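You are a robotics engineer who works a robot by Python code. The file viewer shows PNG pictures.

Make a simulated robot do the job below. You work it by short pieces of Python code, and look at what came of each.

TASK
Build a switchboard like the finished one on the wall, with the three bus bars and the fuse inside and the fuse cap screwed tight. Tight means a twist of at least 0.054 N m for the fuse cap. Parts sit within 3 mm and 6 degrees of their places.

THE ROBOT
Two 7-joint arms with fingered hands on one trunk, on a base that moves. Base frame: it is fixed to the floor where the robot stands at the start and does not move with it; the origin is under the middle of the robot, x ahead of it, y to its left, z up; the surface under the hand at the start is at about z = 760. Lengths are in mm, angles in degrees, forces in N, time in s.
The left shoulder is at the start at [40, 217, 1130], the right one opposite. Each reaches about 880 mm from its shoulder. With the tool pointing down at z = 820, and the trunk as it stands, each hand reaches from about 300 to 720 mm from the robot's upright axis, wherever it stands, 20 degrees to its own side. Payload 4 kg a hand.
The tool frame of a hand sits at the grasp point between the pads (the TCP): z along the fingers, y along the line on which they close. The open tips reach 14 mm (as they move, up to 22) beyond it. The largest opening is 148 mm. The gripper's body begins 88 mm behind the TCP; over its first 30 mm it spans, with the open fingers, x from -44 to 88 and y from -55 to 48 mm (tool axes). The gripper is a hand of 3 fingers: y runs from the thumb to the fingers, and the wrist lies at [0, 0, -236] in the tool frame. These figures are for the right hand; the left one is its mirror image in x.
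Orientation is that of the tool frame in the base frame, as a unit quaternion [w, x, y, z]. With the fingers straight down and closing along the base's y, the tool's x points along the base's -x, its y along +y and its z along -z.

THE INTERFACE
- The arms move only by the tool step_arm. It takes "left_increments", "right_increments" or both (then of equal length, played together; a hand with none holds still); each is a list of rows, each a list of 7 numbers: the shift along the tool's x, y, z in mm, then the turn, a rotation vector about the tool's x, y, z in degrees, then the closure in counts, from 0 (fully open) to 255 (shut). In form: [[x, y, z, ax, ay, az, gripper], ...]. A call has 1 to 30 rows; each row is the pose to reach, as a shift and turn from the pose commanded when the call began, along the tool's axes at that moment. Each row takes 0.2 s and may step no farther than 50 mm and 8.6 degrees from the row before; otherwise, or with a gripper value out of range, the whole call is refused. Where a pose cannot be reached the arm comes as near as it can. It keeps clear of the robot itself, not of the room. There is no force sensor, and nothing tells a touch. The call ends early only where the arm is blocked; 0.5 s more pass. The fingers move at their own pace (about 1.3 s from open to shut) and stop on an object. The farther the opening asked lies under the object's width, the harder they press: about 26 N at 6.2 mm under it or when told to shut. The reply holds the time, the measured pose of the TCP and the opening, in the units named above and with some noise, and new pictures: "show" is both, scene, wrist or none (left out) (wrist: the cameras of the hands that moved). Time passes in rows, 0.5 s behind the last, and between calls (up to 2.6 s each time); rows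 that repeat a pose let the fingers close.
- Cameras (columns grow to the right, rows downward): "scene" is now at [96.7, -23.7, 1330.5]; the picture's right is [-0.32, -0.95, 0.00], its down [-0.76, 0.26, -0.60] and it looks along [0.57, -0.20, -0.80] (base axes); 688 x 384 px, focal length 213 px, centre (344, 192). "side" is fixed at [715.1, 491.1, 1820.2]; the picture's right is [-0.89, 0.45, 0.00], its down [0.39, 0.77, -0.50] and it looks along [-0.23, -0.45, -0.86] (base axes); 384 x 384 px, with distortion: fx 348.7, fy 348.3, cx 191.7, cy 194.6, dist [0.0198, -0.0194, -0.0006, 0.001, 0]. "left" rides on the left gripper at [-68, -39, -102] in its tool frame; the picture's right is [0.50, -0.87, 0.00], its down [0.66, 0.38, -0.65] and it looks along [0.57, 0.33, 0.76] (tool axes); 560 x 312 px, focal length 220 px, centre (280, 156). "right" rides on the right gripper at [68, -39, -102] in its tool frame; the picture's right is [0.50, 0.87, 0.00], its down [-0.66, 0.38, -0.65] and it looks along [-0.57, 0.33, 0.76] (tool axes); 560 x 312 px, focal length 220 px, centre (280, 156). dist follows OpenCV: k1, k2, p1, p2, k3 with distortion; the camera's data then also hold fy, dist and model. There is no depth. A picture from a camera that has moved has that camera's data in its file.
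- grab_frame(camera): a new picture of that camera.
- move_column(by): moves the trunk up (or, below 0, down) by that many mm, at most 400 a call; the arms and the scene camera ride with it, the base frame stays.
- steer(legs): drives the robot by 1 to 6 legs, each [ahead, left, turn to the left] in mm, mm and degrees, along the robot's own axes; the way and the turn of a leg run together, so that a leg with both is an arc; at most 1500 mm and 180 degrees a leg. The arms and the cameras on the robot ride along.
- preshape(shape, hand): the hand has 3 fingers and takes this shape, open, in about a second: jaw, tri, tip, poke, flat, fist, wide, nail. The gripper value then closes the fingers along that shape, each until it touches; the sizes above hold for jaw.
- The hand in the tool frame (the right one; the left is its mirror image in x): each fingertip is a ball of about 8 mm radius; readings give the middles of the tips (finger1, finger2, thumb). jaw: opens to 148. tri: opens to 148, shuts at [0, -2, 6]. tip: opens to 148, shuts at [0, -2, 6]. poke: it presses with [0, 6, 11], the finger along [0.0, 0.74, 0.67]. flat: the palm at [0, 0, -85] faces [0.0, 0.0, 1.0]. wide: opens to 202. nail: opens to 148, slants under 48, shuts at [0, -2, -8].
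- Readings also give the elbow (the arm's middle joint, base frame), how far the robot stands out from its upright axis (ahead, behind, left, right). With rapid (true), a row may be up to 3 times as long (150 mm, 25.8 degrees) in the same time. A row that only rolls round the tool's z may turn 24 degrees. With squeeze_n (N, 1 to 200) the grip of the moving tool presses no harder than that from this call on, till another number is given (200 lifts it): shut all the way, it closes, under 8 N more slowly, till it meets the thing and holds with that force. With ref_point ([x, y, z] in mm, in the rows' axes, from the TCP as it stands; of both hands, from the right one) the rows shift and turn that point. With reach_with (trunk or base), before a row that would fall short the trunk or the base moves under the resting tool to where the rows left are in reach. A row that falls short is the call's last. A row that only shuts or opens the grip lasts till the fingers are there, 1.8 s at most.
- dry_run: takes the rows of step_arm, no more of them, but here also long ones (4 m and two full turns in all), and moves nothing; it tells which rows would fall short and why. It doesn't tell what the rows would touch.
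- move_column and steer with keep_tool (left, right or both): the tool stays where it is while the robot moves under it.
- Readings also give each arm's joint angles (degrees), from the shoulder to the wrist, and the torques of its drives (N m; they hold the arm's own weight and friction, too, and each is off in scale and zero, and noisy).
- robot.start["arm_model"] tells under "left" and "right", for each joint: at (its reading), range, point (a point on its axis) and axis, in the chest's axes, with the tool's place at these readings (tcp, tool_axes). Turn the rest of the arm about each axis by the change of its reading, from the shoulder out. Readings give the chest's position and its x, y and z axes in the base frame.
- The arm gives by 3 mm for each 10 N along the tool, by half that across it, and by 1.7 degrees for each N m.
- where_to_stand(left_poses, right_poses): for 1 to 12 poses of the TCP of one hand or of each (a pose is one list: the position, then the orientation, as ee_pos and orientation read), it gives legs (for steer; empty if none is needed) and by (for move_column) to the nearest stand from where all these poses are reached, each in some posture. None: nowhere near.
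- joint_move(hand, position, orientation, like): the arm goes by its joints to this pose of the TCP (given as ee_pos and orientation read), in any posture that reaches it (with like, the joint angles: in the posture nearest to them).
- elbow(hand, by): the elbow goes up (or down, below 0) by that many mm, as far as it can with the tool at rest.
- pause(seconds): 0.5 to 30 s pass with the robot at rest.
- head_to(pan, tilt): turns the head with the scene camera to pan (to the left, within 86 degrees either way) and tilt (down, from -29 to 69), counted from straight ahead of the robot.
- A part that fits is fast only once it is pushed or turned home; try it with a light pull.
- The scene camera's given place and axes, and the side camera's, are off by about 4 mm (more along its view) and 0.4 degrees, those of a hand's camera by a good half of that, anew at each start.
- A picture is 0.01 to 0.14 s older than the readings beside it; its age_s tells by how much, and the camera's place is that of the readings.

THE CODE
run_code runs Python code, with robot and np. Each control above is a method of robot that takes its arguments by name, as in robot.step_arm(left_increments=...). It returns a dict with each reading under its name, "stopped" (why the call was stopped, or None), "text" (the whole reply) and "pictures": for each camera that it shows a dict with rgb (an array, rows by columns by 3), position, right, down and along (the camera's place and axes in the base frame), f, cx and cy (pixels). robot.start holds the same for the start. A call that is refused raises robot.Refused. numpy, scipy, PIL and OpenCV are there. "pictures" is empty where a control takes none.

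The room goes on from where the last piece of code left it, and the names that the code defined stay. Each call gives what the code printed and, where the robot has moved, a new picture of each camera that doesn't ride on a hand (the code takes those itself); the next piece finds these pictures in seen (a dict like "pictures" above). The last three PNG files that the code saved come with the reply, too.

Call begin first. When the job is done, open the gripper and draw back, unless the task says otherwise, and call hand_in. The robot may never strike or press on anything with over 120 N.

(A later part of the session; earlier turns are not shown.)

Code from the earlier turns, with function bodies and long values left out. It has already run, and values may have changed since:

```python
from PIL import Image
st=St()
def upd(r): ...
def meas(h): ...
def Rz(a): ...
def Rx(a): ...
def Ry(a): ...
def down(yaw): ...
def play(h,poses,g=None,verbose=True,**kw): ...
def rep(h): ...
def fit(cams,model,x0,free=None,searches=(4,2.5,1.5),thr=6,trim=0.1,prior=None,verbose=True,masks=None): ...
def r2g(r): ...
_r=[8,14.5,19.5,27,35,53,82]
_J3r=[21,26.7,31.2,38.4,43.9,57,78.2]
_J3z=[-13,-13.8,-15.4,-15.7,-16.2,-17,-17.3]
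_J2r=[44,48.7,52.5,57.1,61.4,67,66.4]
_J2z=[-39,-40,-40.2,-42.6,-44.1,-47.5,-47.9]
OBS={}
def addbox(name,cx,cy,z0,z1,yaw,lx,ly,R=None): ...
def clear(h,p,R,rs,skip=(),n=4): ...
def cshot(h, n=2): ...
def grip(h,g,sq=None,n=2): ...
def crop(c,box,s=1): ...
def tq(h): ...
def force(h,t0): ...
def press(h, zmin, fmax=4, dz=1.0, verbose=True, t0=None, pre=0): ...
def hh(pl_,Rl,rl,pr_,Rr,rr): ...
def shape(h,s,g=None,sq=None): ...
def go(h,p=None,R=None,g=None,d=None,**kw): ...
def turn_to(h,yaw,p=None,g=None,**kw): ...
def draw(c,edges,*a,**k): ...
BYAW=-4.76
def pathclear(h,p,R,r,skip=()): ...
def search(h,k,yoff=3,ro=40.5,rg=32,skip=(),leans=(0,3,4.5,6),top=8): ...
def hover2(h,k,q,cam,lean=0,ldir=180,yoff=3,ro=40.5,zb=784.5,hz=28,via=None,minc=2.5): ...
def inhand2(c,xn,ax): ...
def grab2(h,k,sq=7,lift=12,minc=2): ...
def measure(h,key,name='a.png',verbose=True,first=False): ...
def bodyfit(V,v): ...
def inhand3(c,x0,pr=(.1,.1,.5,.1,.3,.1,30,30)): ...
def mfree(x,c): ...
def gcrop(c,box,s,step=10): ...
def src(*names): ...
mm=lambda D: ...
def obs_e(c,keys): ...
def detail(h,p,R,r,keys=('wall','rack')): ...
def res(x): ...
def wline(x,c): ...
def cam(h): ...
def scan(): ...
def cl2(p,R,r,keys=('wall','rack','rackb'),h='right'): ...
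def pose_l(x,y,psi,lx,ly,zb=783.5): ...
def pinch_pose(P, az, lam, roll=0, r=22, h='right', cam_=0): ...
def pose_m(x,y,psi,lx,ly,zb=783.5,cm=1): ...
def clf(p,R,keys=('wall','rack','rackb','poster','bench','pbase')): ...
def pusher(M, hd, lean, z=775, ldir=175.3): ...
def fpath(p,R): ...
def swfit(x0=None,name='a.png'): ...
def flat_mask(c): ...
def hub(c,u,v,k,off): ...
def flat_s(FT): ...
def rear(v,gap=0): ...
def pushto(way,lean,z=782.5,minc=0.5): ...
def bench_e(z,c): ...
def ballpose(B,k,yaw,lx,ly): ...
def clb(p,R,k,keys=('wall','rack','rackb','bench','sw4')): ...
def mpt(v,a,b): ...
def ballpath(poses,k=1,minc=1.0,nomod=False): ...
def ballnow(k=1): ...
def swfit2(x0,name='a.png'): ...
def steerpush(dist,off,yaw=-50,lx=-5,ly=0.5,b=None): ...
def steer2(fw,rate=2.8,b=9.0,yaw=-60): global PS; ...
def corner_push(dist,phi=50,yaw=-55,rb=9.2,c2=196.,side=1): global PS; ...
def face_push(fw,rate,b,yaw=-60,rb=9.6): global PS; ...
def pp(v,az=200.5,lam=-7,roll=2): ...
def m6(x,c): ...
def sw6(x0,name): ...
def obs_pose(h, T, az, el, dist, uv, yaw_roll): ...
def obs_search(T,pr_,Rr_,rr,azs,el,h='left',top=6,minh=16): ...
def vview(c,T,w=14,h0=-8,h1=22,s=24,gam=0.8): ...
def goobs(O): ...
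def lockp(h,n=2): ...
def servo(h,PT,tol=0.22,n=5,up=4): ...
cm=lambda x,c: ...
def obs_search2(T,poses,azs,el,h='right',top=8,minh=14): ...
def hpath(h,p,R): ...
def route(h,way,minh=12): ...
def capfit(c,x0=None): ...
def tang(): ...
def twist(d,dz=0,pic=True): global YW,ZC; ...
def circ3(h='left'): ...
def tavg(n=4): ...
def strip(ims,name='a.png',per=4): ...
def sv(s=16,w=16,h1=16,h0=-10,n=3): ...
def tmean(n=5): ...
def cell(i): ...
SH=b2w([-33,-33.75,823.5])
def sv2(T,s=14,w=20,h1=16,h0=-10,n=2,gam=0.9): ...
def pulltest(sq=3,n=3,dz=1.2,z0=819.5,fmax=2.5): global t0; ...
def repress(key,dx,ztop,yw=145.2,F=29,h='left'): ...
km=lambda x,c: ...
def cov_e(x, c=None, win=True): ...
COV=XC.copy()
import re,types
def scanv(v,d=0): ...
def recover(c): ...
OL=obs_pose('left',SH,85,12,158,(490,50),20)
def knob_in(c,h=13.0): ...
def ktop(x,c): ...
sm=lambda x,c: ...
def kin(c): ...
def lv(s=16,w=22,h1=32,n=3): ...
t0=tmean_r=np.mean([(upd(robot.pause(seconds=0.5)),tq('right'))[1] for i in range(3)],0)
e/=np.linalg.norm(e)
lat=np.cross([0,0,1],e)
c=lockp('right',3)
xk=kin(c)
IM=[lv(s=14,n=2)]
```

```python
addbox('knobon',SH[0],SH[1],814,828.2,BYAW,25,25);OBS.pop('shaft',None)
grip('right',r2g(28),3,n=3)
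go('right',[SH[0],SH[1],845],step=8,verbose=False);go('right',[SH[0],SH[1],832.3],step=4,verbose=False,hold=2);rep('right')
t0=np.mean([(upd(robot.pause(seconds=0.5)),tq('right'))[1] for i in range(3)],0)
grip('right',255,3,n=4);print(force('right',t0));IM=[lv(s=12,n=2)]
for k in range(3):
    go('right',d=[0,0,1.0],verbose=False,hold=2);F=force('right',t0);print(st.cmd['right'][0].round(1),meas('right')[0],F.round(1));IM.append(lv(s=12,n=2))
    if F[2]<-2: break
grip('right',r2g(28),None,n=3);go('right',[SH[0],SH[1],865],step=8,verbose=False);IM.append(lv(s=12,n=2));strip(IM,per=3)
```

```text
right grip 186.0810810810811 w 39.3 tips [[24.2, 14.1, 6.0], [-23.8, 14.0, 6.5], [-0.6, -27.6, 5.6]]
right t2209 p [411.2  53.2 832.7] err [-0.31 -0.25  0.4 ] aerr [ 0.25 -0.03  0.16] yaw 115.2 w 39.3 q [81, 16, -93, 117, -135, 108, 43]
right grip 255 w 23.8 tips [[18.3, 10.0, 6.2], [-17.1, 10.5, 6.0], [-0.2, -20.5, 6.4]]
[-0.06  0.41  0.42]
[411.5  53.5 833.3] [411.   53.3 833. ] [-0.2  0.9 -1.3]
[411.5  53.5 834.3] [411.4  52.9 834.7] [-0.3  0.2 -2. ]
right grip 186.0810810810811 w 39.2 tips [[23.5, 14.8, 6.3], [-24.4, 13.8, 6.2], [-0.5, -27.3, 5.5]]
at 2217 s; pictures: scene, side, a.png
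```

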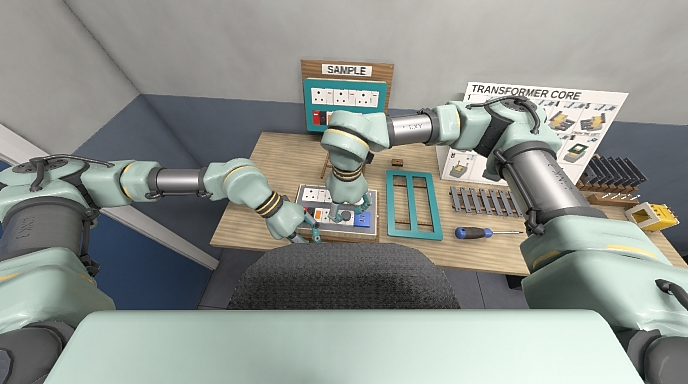

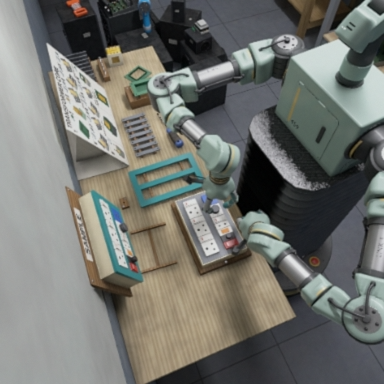

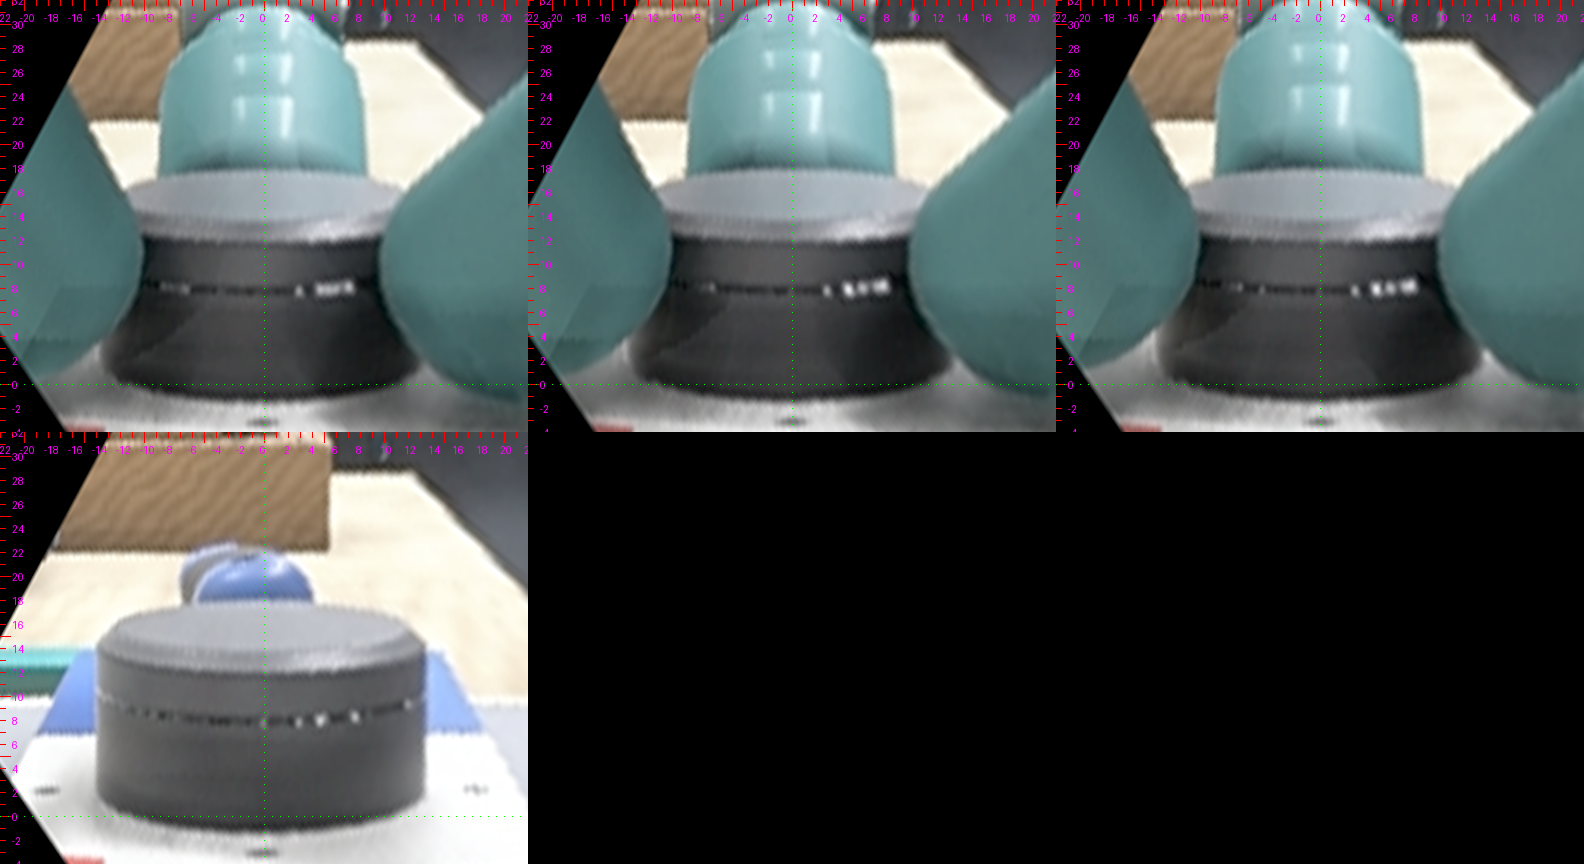

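```python
go('right',[SH[0]+20,SH[1]-70,900],verbose=False)
route('left',[(OL[0]+[0,8,15],OL[1]),(OL[0]+[15,60,60],OL[1]),(np.array([430,300,920.]),down(70))])
go('right',[490,-130,900],verbose=False)
print(clear('right',*st.cmd['right'],82))
shape('right','nail');grip('right',r2g(31),200,n=3)
turn_to('right',55.1,[492,-150,850],verbose=False);go('right',hold=2,verbose=False)
CW=[cshot('right',3)]
print(pathclear('right',[492,-150,800],down(55.1),31))
go('right',[492,-150,800],verbose=False,hold=2);CW.append(cshot('right',3))
strip([Image.fromarray(c['rgb']).resize((1400,780),Image.BICUBIC) for c in CW],per=1)
```

```text
119 (28.8, 'boxtop')
122 (39.9, 'boxtop')
158 (63.0, 'boxtop')
[(93.2, 'boxtop'), (96.3, 'p16'), (98.5, 'p05'), (99.2, 'r05')]
right grip 175.74324324324326 w 46.8 tips [[27.1, 15.7, -8.1], [-25.5, 15.2, -7.9], [-0.5, -31.2, -8.3]]
(8.7, 'cover')
at 2231 s; pictures: scene, side, a.png
```

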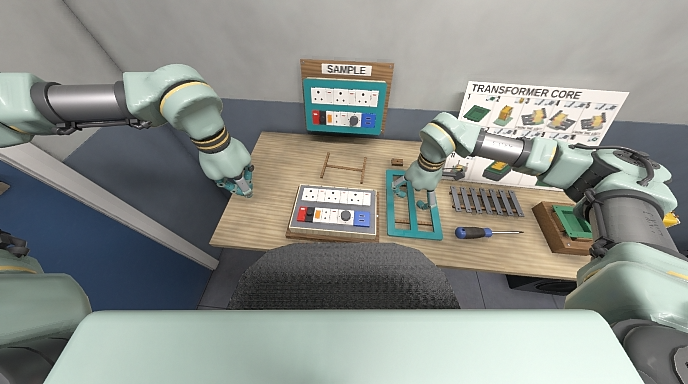

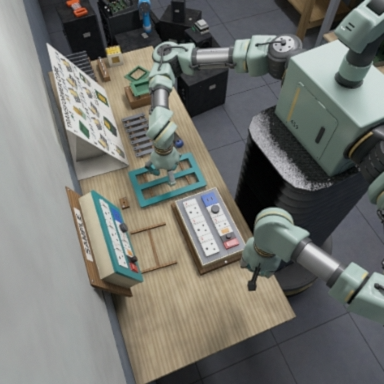

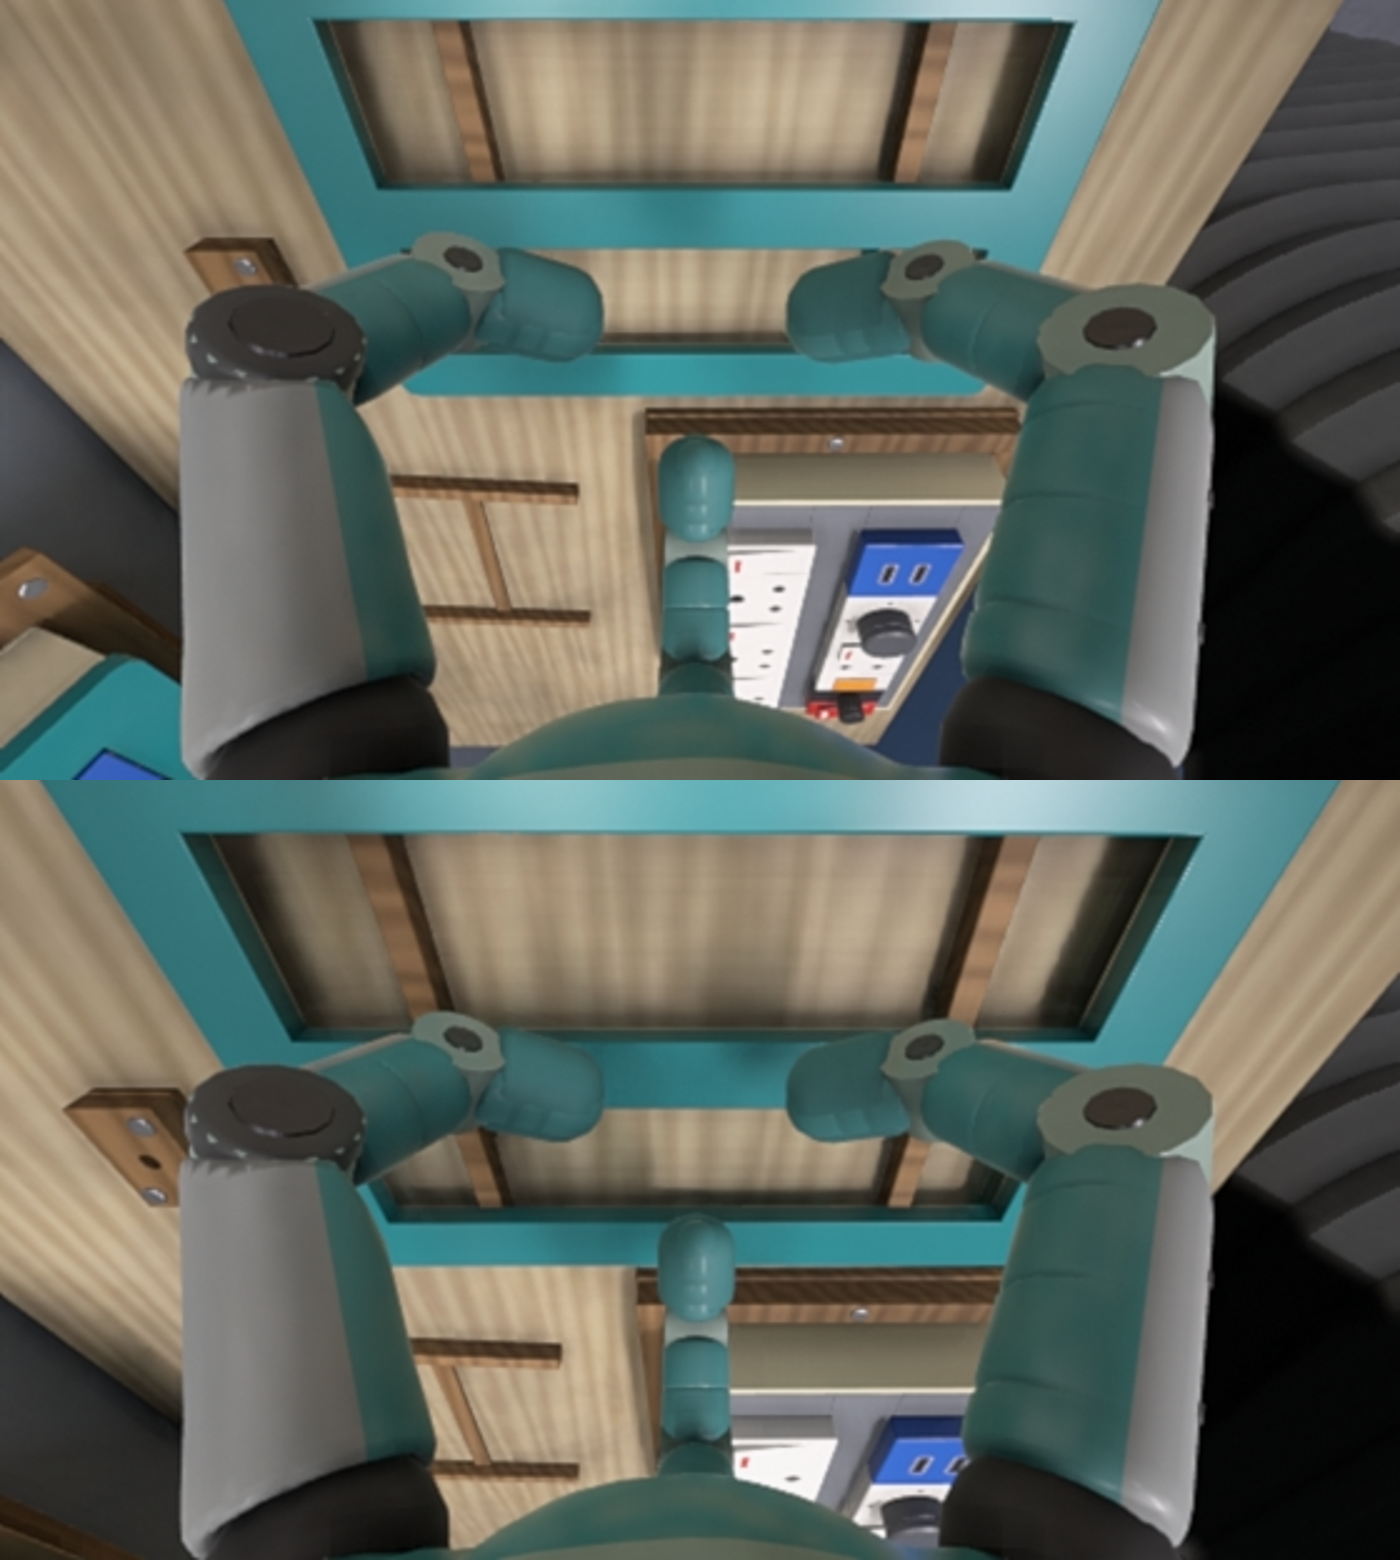

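```python
COV2=fit(CW,cov_e,COV,free=[0,1,2,3],searches=(4,2.5,1.5),thr=4,trim=0.03)
COV3=fit(CW,cov_e,COV2,free=[0,1,3,4,5,6,7,8],searches=(2,1.5),thr=4,trim=0.03)
def low(x,t): 
    y=np.array(x);y[2]-=t;return cov_e(y)[4:]
c=CW[1]
strip([draw(c,cov_e(COV2)+low(COV2,8),8,box=b) for b in((60,10,200,120),(380,10,520,120))],per=2)
strip([crop(c,b,8) for b in((60,10,200,120),(380,10,520,120))],'b.png',per=2)
```

```text
fit [ 492.23 -153.52  776.07   -4.86  245.46  155.14  204.26   45.84   32.79] n 1285 mad 0.53 inl 0.60
fit [ 492.19 -153.08  776.07   -4.84  245.49  156.38  203.62   46.22   33.14] n 1285 mad 0.39 inl 0.76
at 2231 s; pictures: none, as the robot has not moved
```

```python
import os;print(os.getcwd(),[(f,os.path.getsize(f)) for f in os.listdir('.') if f.endswith('.png')][:10])
c=CW[1]
A_=[draw(c,cov_e(COV2)+low(COV2,8),6,box=b) for b in((60,10,200,120),(380,10,520,120))]+[crop(c,b,6) for b in((60,10,200,120),(380,10,520,120))]
print([a.size for a in A_]);strip(A_,'c.png',per=2)
```

```text
/workdir/runs/start0 [('a_r.png', 564208), ('r.png', 960006), ('a.png', 564555), ('a_l.png', 637732), ('c.png', 552790), ('s.png', 1546062), ('l.png', 882562), ('b.png', 549859)]
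[(840, 660), (840, 660), (840, 660), (840, 660)]
at 2231 s; pictures: c.png
```

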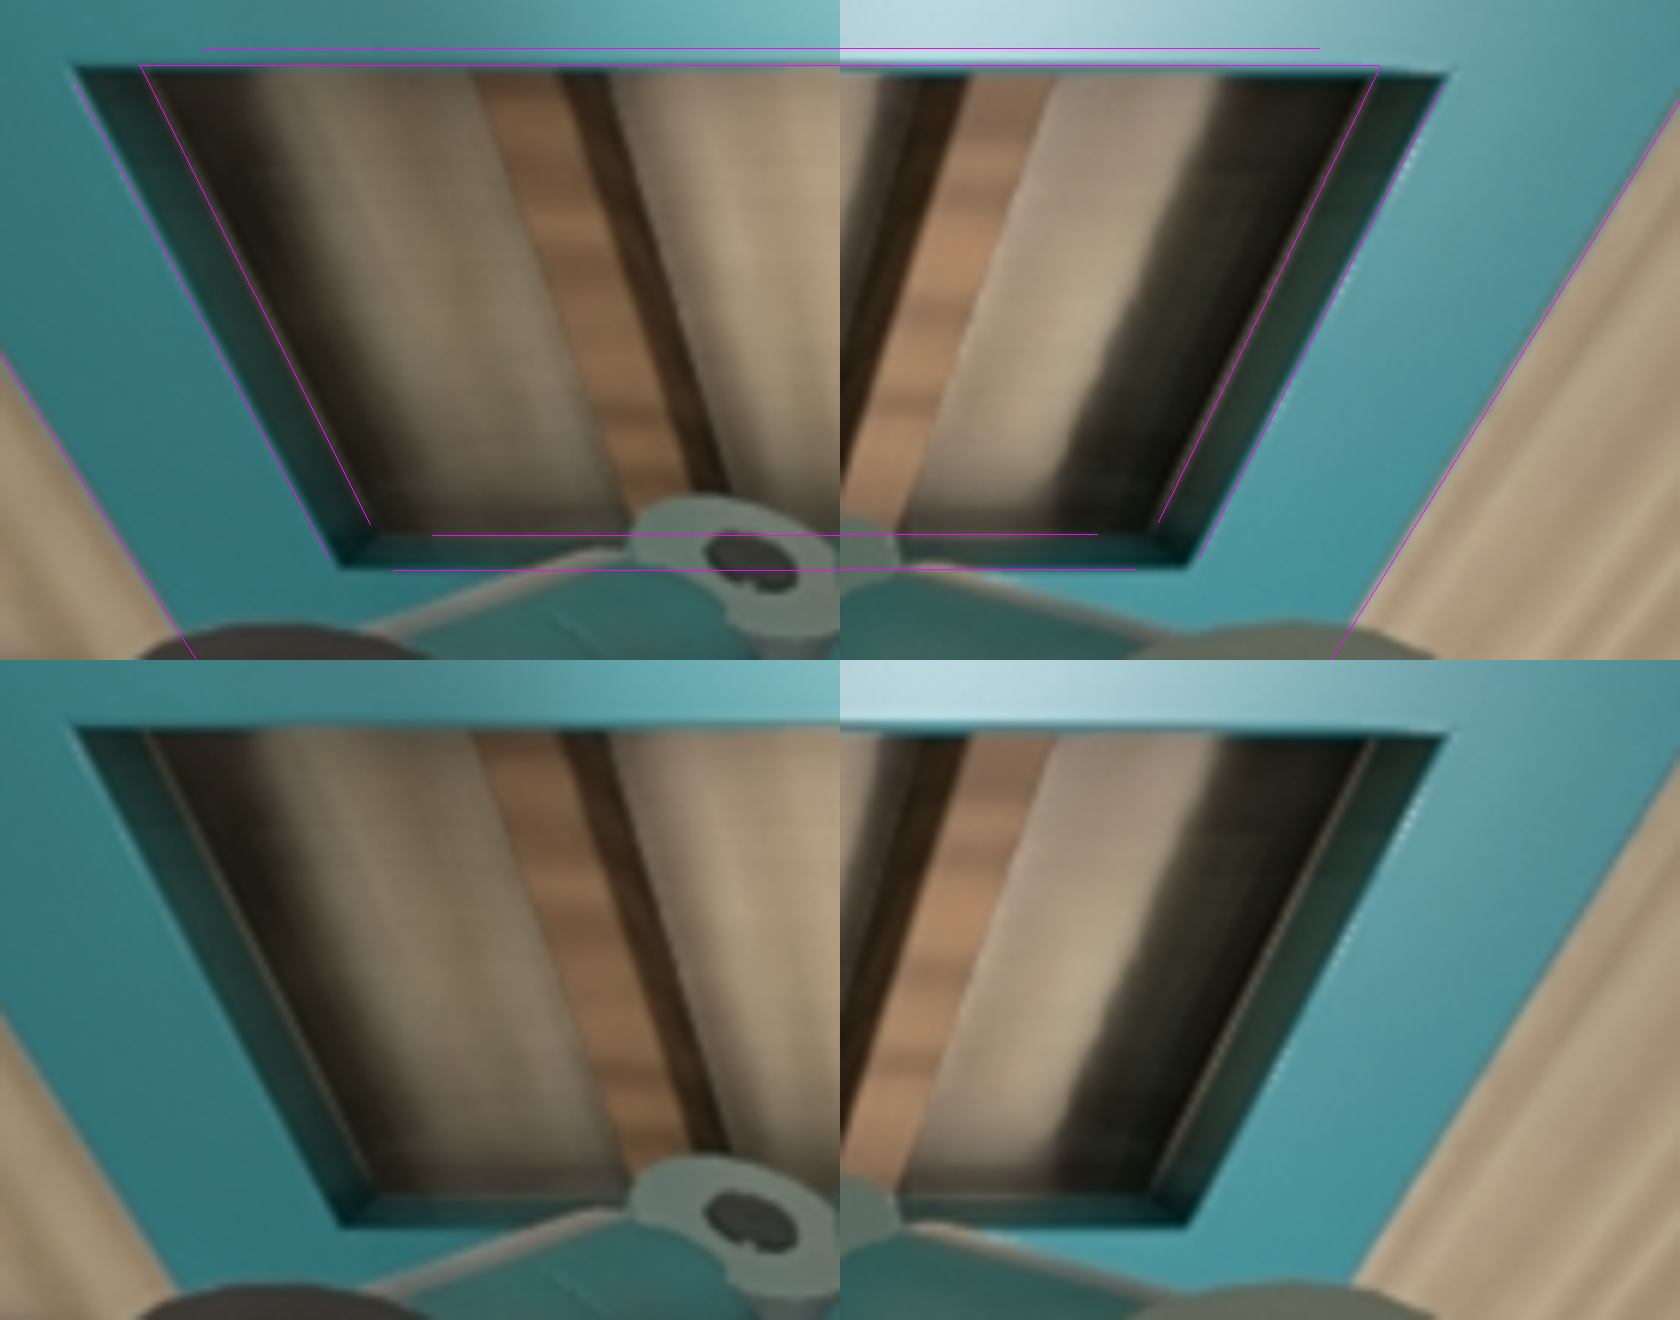

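```python
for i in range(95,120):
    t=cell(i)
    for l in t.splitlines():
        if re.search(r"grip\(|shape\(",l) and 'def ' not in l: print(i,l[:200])
CV_=np.array([492.2,-153.3,776.1]);CY=-4.85
PG=CV_+Rz(CY)@[15,-6,0];PG[2]=771.6
go('right',[PG[0],PG[1],785],down(CY+60),step=8,verbose=False,hold=2);rep('right')
c=cshot('right',3);x=fit([c],cov_e,COV3,free=[0,1,2,3],searches=(3,2,1.5),thr=4,trim=0.03)
draw(c,cov_e(x),4,box=(100,20,460,230)).save('a.png')
```

```text
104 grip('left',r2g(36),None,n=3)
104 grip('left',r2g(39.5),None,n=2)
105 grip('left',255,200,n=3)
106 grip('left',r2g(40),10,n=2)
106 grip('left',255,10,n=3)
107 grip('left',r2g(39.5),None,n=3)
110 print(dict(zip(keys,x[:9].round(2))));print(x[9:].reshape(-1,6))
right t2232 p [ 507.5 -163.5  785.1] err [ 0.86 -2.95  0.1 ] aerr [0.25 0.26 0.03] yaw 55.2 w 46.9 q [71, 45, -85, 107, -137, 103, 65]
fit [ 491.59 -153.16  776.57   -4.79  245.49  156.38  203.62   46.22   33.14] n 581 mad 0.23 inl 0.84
at 2232 s; pictures: scene, side, a.png
```

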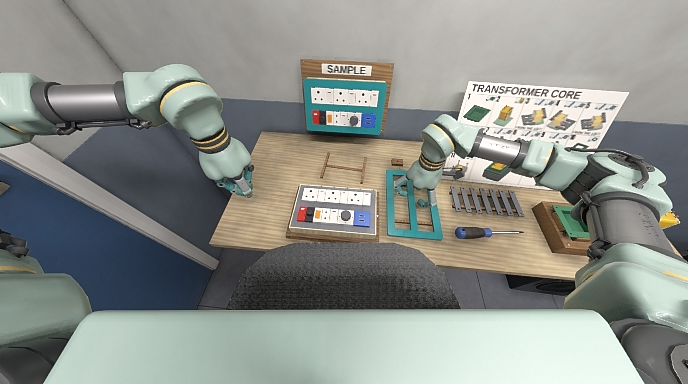

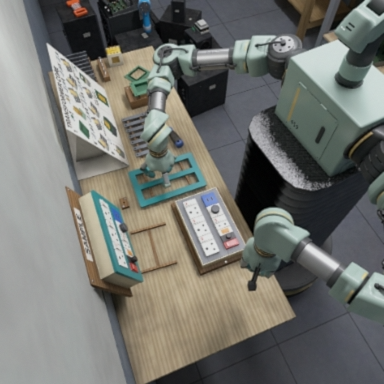

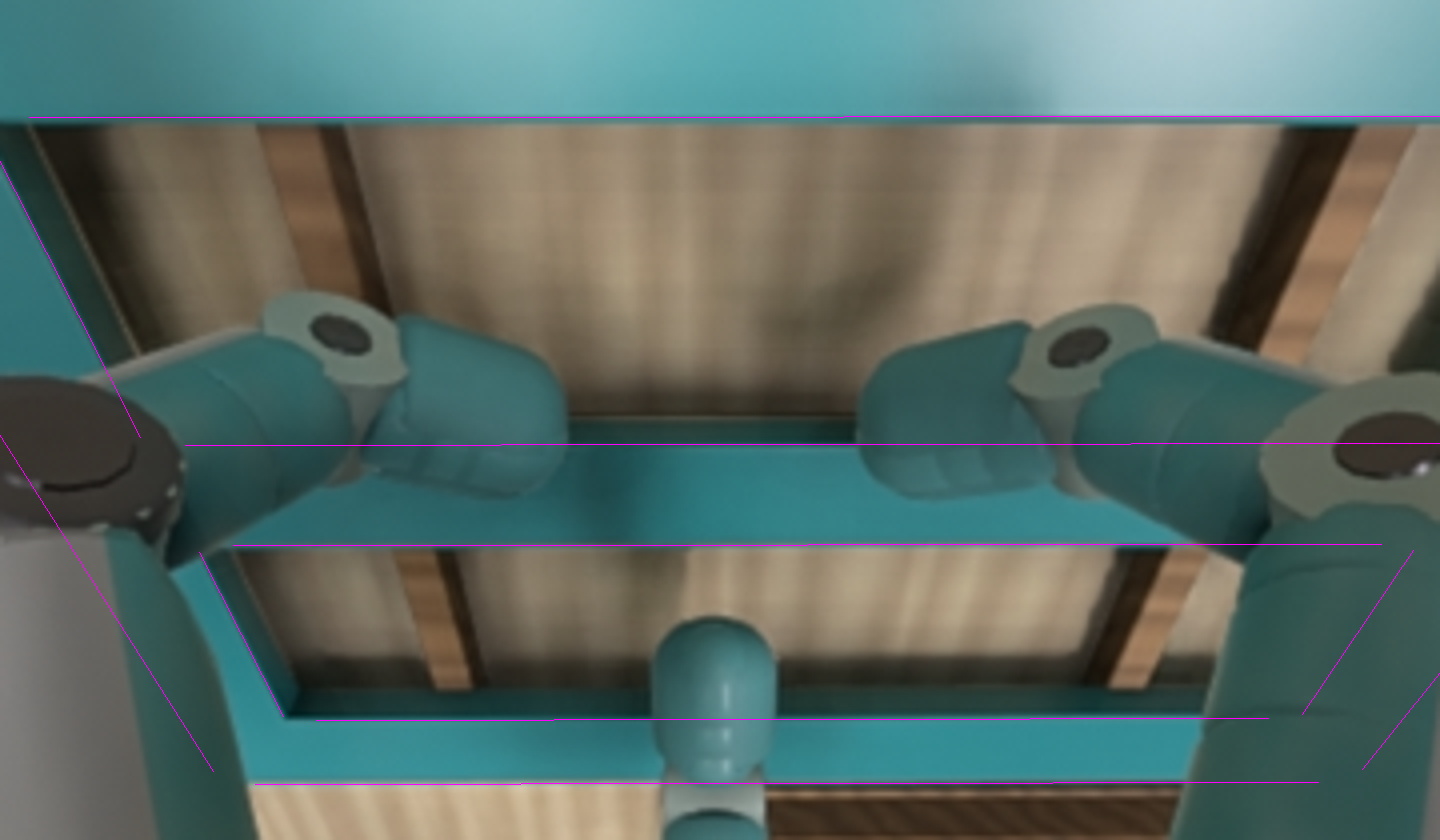

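```python
go('right',[PG[0],PG[1],779],step=4,verbose=False,hold=1)
L=press('right',771.6,2,dz=1.5)
t0=np.mean([(upd(robot.pause(seconds=0.5)),tq('right'))[1] for i in range(3)],0)
ca=cshot('right',2)
grip('right',255,14,n=4);print(force('right',t0))
cb=cshot('right',2)
def cov6(x,c=None,dims=None):
    # x: top centre (3), yaw, rx, ry
    d=CD if dims is None else dims;R=Rz(x[3])@Rx(x[4])@Ry(x[5])
    return [(x[:3]+R@a,x[:3]+R@b) for a,b in cov_e([0,0,0,0,*d])]
CD=np.array([245.5,156.0,203.7,46.1,33.05])
for k in range(3):
    go('right',d=[0,0,2.5],verbose=False,hold=1);print(meas('right')[0],force('right',t0),st.last['right_fingertips'])
cc=cshot('right',3)
for k,dz in((ca,0),(cb,0),(cc,7.5)):
    x=fit([k],cov6,np.r_[491.8,-153.2,776.4+dz,-4.8,0,0],searches=(4,2.5,1.5),thr=4,trim=0.03)
draw(cc,cov6(x),2.5).save('a.png')
```

```text
cmd z, read z, fk z, F
 [[776.  777.2 780.6  -0.1  -0.    0. ]
 [774.5 773.8 779.    0.1   0.1   0.1]
 [773.  774.2 777.6   0.1  -0.1  -0.3]
 [771.6 771.  776.    0.   -0.   -0.4]]
right grip 255 w 18.4 tips [[10.8, 3.9, -6.2], [-21.9, 11.8, -6.4], [0.7, -18.0, -7.8]]
[-0.71 -0.22  1.73]
[ 507.1 -162.2  773.8] [ 0.18  0.02 -0.97] [[7.6, -1.0, -9.9], [-21.9, 12.0, -8.3], [0.4, -13.7, -9.7]]
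[ 506.8 -163.   777. ] [ 0.38  0.23 -1.34] [[6.6, -0.5, -9.1], [-21.9, 12.0, -8.3], [0.4, -13.7, -9.7]]
[ 506.7 -161.8  779.3] [ 0.42  0.35 -1.76] [[6.6, -0.5, -9.1], [-21.3, 11.2, -8.3], [0.4, -13.7, -9.7]]
fit [ 491.52 -153.45  776.06   -4.81   -0.34   -0.1 ] n 649 mad 0.15 inl 0.86
fit [ 494.   -149.78  775.37   -4.34   -0.38   -0.15] n 666 mad 0.14 inl 0.80
fit [ 489.44 -149.91  783.13   -4.51   -0.18   -2.79] n 422 mad 0.21 inl 0.87
at 2241 s; pictures: scene, side, a.png
```

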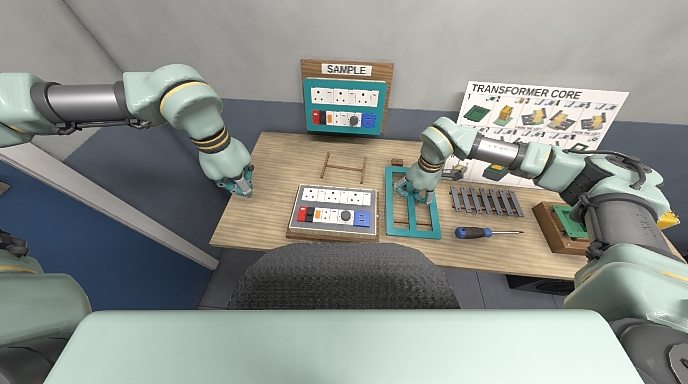

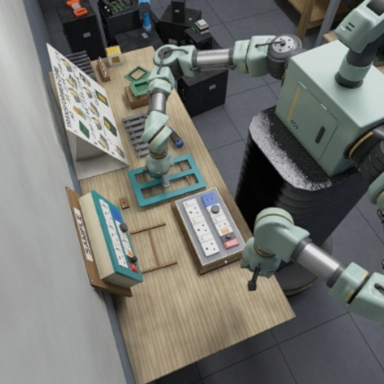

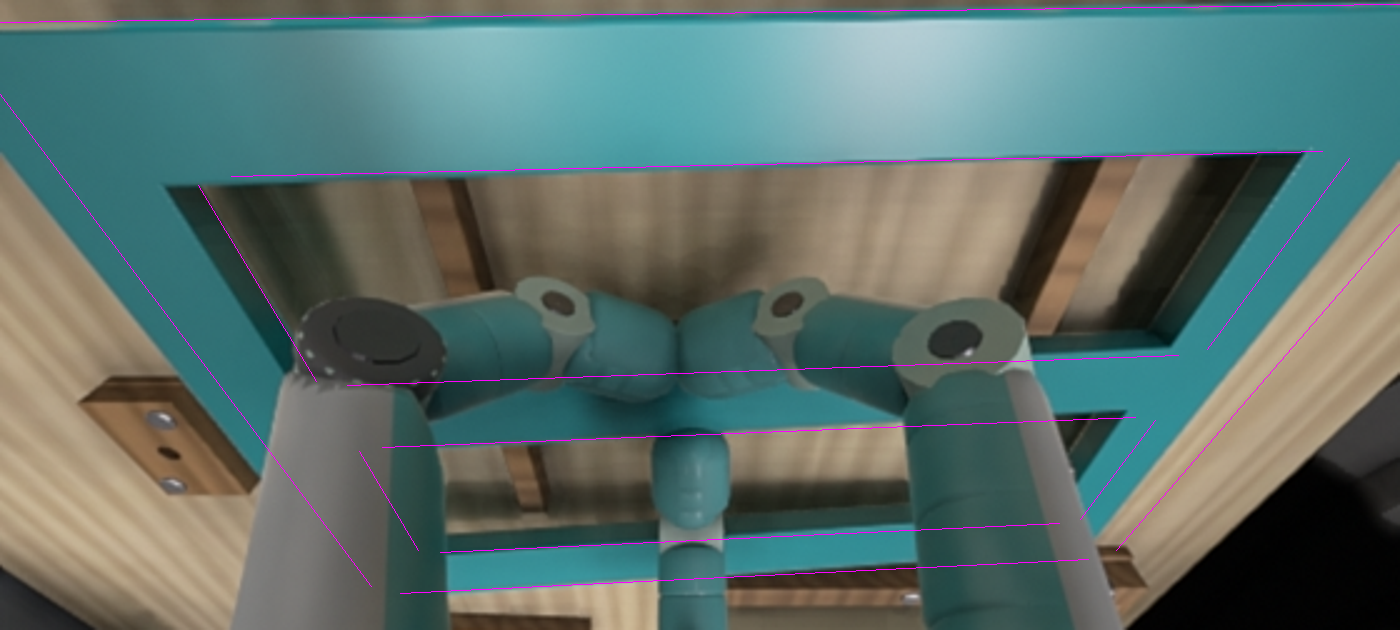

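```python
for i in range(2):
    upd(robot.pause(seconds=1));c=cshot('right',3)
    x=fit([c],cov6,np.r_[496.5,-150,783,-4.5,0,-2.8],searches=(5,3,2,1.5),thr=4,trim=0.03)
print(st.cmd['right'][0],st.last['right_fingertips'])
Rc=Rz(x[3])@Rx(x[4])@Ry(x[5]);p,R=st.cmd['right']
for t in st.last['right_fingertips']: print(Rc.T@(p+R@np.array(t)-x[:3]))
draw(c,cov6(x),2.5).save('a.png')
```

```text
fit [ 495.06 -148.78  781.78   -5.62   -0.16   -4.01] n 822 mad 0.23 inl 0.85
fit [ 494.88 -151.65  782.75    0.08   -2.82   -2.05] n 589 mad 0.25 inl 0.79
[ 506.64 -160.55  779.1 ] [[6.6, -2.3, -9.7], [-22.1, 11.1, -7.5], [-0.1, -13.0, -10.6]]
[ 10.04 -15.92   4.91]
[15.46 15.35  4.06]
[ 22.67 -16.6    5.33]
at 2243 s; pictures: scene, side, a.png
```

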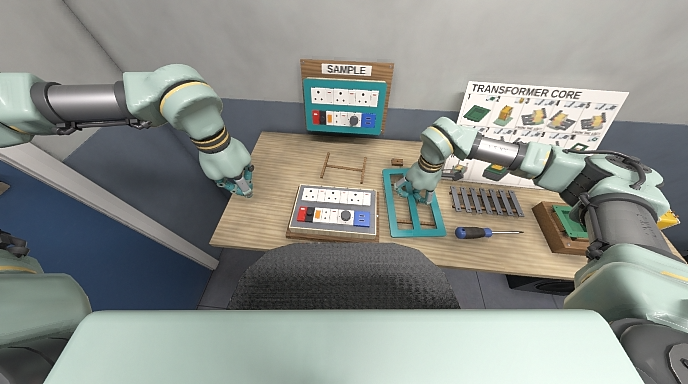

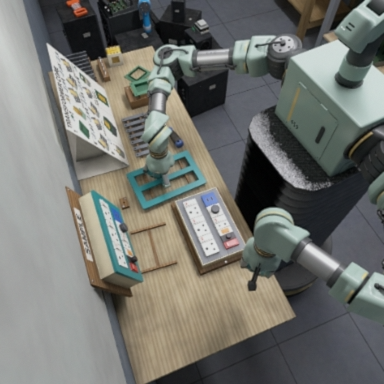

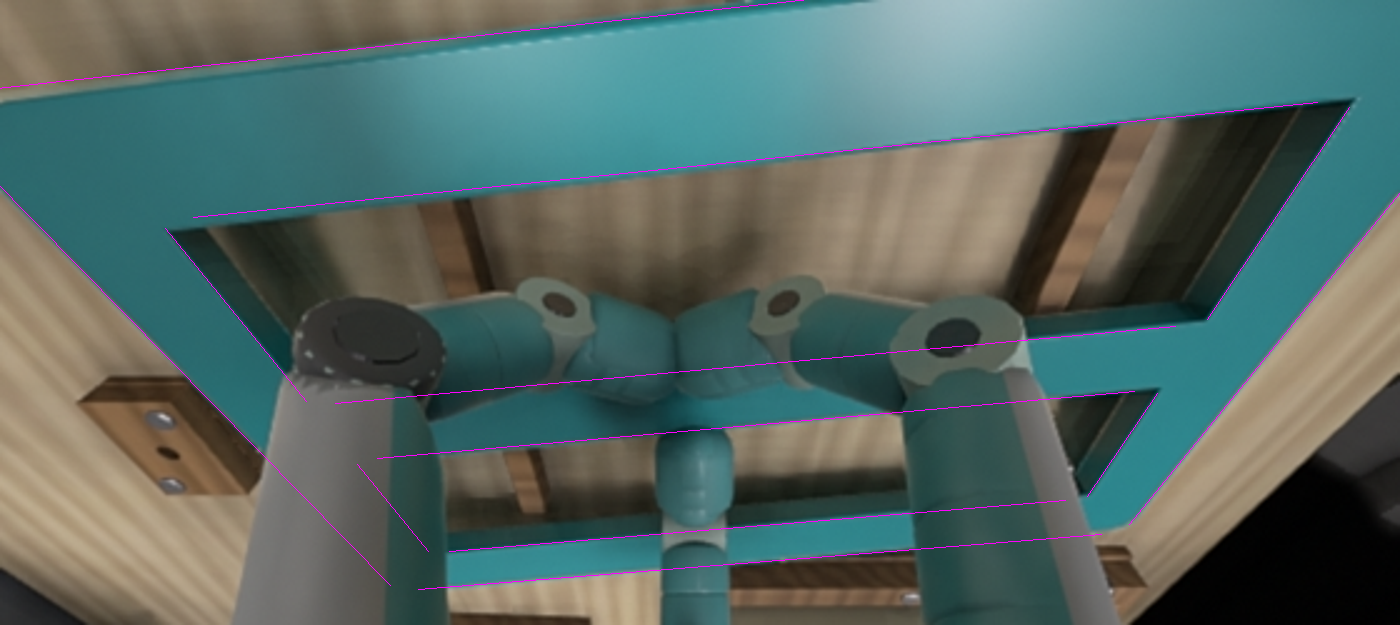

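```python
go('right',d=[0,0,-7],step=2.5,verbose=False,hold=2);print(force('right',t0))
grip('right',r2g(31),None,n=3)
go('right',d=[0,0,25],step=8,verbose=False,hold=2)
c=cshot('right',3);x=fit([c],cov6,np.r_[495,-151,776.2,-2,0,0],free=[0,1,3],searches=(10,7,5,3,2,1.5),thr=4,trim=0.03)
draw(c,cov6(x),2.5).save('a.png')
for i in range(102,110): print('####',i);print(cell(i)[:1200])
```

```text
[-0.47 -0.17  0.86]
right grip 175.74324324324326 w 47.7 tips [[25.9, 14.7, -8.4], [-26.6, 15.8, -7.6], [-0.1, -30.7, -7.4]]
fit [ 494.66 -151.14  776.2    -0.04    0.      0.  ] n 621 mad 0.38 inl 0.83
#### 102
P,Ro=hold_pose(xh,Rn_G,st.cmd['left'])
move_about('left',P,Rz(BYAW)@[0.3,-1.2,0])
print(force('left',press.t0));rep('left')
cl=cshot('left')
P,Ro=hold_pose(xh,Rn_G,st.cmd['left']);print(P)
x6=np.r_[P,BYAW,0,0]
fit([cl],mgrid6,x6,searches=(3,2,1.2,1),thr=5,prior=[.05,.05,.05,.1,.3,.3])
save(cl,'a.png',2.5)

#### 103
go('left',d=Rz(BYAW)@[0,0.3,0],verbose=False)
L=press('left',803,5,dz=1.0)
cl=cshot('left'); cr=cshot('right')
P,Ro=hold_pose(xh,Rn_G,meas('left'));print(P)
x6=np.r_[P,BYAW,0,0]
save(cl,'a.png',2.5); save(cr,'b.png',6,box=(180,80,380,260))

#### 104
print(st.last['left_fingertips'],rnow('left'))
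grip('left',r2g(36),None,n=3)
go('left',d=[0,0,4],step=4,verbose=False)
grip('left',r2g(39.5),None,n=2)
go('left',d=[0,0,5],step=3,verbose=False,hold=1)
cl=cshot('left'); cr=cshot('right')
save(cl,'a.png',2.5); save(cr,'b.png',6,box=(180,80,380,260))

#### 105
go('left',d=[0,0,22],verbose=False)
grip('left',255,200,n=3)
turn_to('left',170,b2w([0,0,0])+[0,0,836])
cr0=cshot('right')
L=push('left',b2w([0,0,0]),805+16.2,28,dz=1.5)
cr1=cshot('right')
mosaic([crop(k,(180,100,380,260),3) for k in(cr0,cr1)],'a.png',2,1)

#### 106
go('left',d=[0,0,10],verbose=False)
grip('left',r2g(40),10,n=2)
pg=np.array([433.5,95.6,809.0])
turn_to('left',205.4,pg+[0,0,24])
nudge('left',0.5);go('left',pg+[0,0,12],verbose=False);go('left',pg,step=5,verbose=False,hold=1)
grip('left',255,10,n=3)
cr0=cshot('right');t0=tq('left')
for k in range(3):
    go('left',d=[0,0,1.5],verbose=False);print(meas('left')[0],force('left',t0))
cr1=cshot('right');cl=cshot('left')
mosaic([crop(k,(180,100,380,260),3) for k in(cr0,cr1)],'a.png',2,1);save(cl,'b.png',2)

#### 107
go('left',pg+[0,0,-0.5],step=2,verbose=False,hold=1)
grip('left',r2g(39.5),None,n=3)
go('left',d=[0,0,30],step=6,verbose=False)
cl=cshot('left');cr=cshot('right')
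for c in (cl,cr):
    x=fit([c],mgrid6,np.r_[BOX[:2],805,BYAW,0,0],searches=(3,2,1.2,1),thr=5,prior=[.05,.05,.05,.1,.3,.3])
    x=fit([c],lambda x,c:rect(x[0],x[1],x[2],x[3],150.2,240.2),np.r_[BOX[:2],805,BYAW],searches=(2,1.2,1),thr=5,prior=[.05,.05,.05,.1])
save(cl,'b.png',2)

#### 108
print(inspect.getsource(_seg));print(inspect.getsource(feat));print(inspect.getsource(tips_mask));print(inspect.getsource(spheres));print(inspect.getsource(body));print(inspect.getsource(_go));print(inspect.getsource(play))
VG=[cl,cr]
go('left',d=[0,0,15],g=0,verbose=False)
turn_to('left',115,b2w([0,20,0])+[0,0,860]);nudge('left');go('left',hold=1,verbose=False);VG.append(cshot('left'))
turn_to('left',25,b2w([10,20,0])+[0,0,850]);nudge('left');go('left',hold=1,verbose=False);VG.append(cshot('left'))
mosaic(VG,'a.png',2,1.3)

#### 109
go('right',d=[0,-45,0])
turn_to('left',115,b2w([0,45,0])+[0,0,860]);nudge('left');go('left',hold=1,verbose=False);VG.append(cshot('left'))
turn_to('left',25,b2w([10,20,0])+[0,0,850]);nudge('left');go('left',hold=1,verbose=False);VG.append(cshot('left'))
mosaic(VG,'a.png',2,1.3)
at 2247 s; pictures: scene, side, a.png
```

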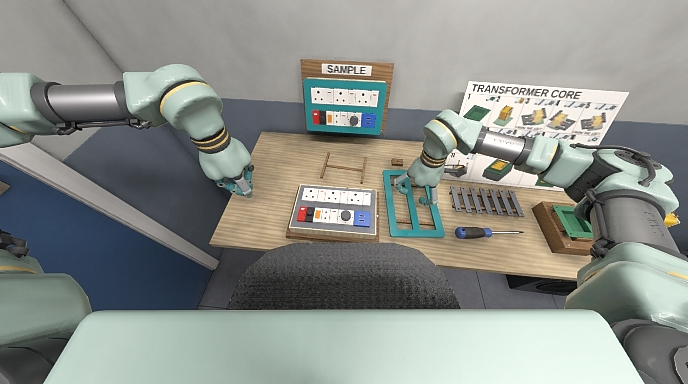

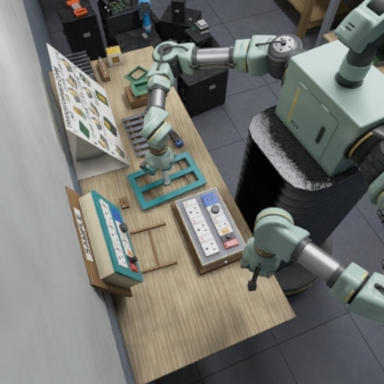

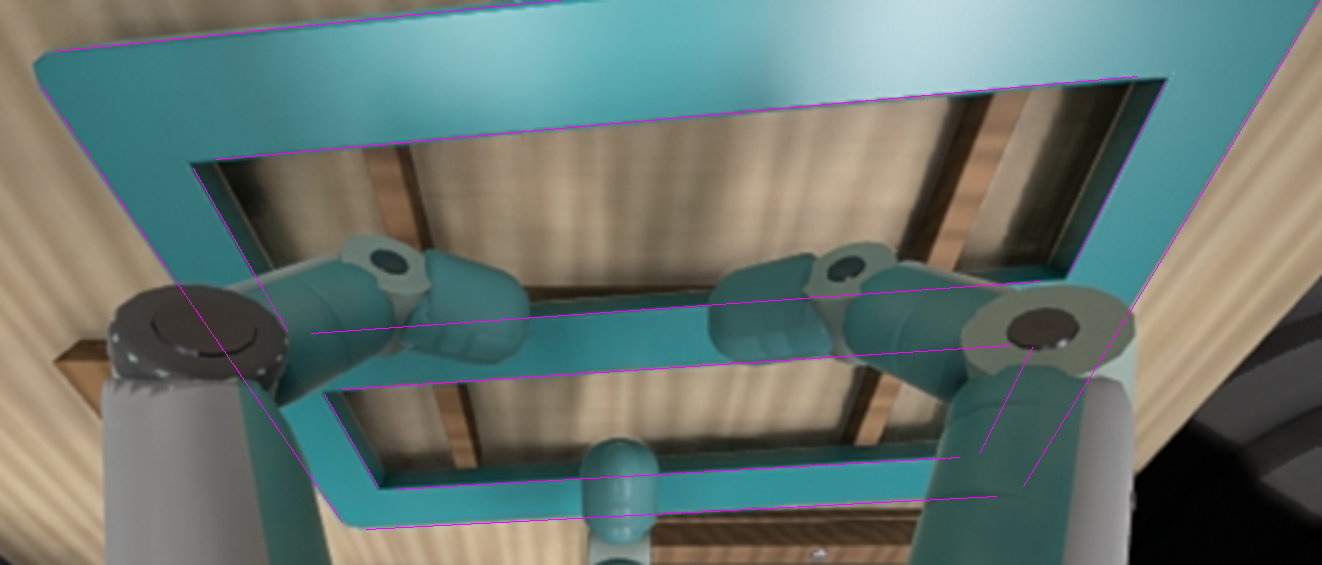

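```python
COVP=x.copy();addbox('cover',x[0],x[1],768,776.2,x[3],245.5,156)
go('right',[480,-130,920],verbose=False)
print(clear('right',*st.cmd['right'],82),_r,_J3r,_J3z,_J2r,_J2z)
shape('right','wide');WT=[]
for g in (0,10,20,30,45,60):
    play('right',[st.cmd['right']]*3,g,verbose=False,squeeze_n=200);tp=np.array(st.last['right_fingertips']);WT.append((g,np.linalg.norm(tp[:,:2],axis=1).mean(),tp[:,2].mean()));print(g,st.last['right_grip_width'],tp.tolist(),np.round(WT[-1],1))
play('right',[st.cmd['right']]*3,20,verbose=False)
for k in('rack','rackb','boxframe','screws','sblock'): print(k,OBS[k][0],OBS[k][2],np.degrees(np.arctan2(OBS[k][1][1,0],OBS[k][1][0,0])))
c=cshot('right',2);Image.fromarray(c['rgb']).resize((1400,780),Image.BICUBIC).save('a.png')
sc=robot.grab_frame(camera='scene')['pictures']['scene'];Image.fromarray(sc['rgb'][90:250,330:530]).resize((1200,960),Image.BICUBIC).save('b.png')
```

```text
[(93.0, 'r05'), (95.2, 'p05'), (101.1, 'boxtop'), (103.4, 'p04')] [8, 14.5, 19.5, 27, 35, 53, 82] [21, 26.7, 31.2, 38.4, 43.9, 57, 78.2] [-13, -13.8, -15.4, -15.7, -16.2, -17, -17.3] [44, 48.7, 52.5, 57.1, 61.4, 67, 66.4] [-39, -40, -40.2, -42.6, -44.1, -47.5, -47.9]
0 200.3 [[95.4, 54.9, -11.8], [-94.8, 55.3, -12.2], [0.6, -108.7, -12.6]] [  0.  109.5 -12.2]
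10 194.8 [[90.8, 52.1, -8.7], [-90.5, 53.4, -7.2], [0.3, -104.8, -10.6]] [ 10.  104.9  -8.8]
20 185.0 [[86.7, 49.9, -5.5], [-86.4, 50.1, -6.6], [0.1, -101.0, -6.7]] [ 20.  100.3  -6.3]
30 176.2 [[84.1, 49.2, -2.3], [-84.2, 47.5, -3.4], [0.5, -97.0, -3.9]] [30.  97.  -3.2]
45 166.7 [[79.5, 45.3, 0.5], [-79.3, 45.5, -0.3], [0.8, -90.9, 0.0]] [45.  91.3  0.1]
60 151.4 [[73.2, 42.1, 5.3], [-73.6, 43.6, 3.0], [0.1, -84.6, 4.2]] [60.  84.9  4.2]
rack [ 599.56 -804.4   793.25] [48.75 77.5  33.25] -4.8
rackb [ 600.2  -804.64  772.75] [53.5  91.   12.75] -4.8
boxframe [447.1  84.4 767.5] [ 90.  135.    7.5] -4.700000000000001
screws [ 503.1 -797.5  784.5] [ 5.5 47.5 24.5] -4.700000000000001
sblock [ 503.1 -797.5  773. ] [14. 63. 13.] -4.700000000000001
at 2258 s; pictures: scene, side, a.png, b.png
```

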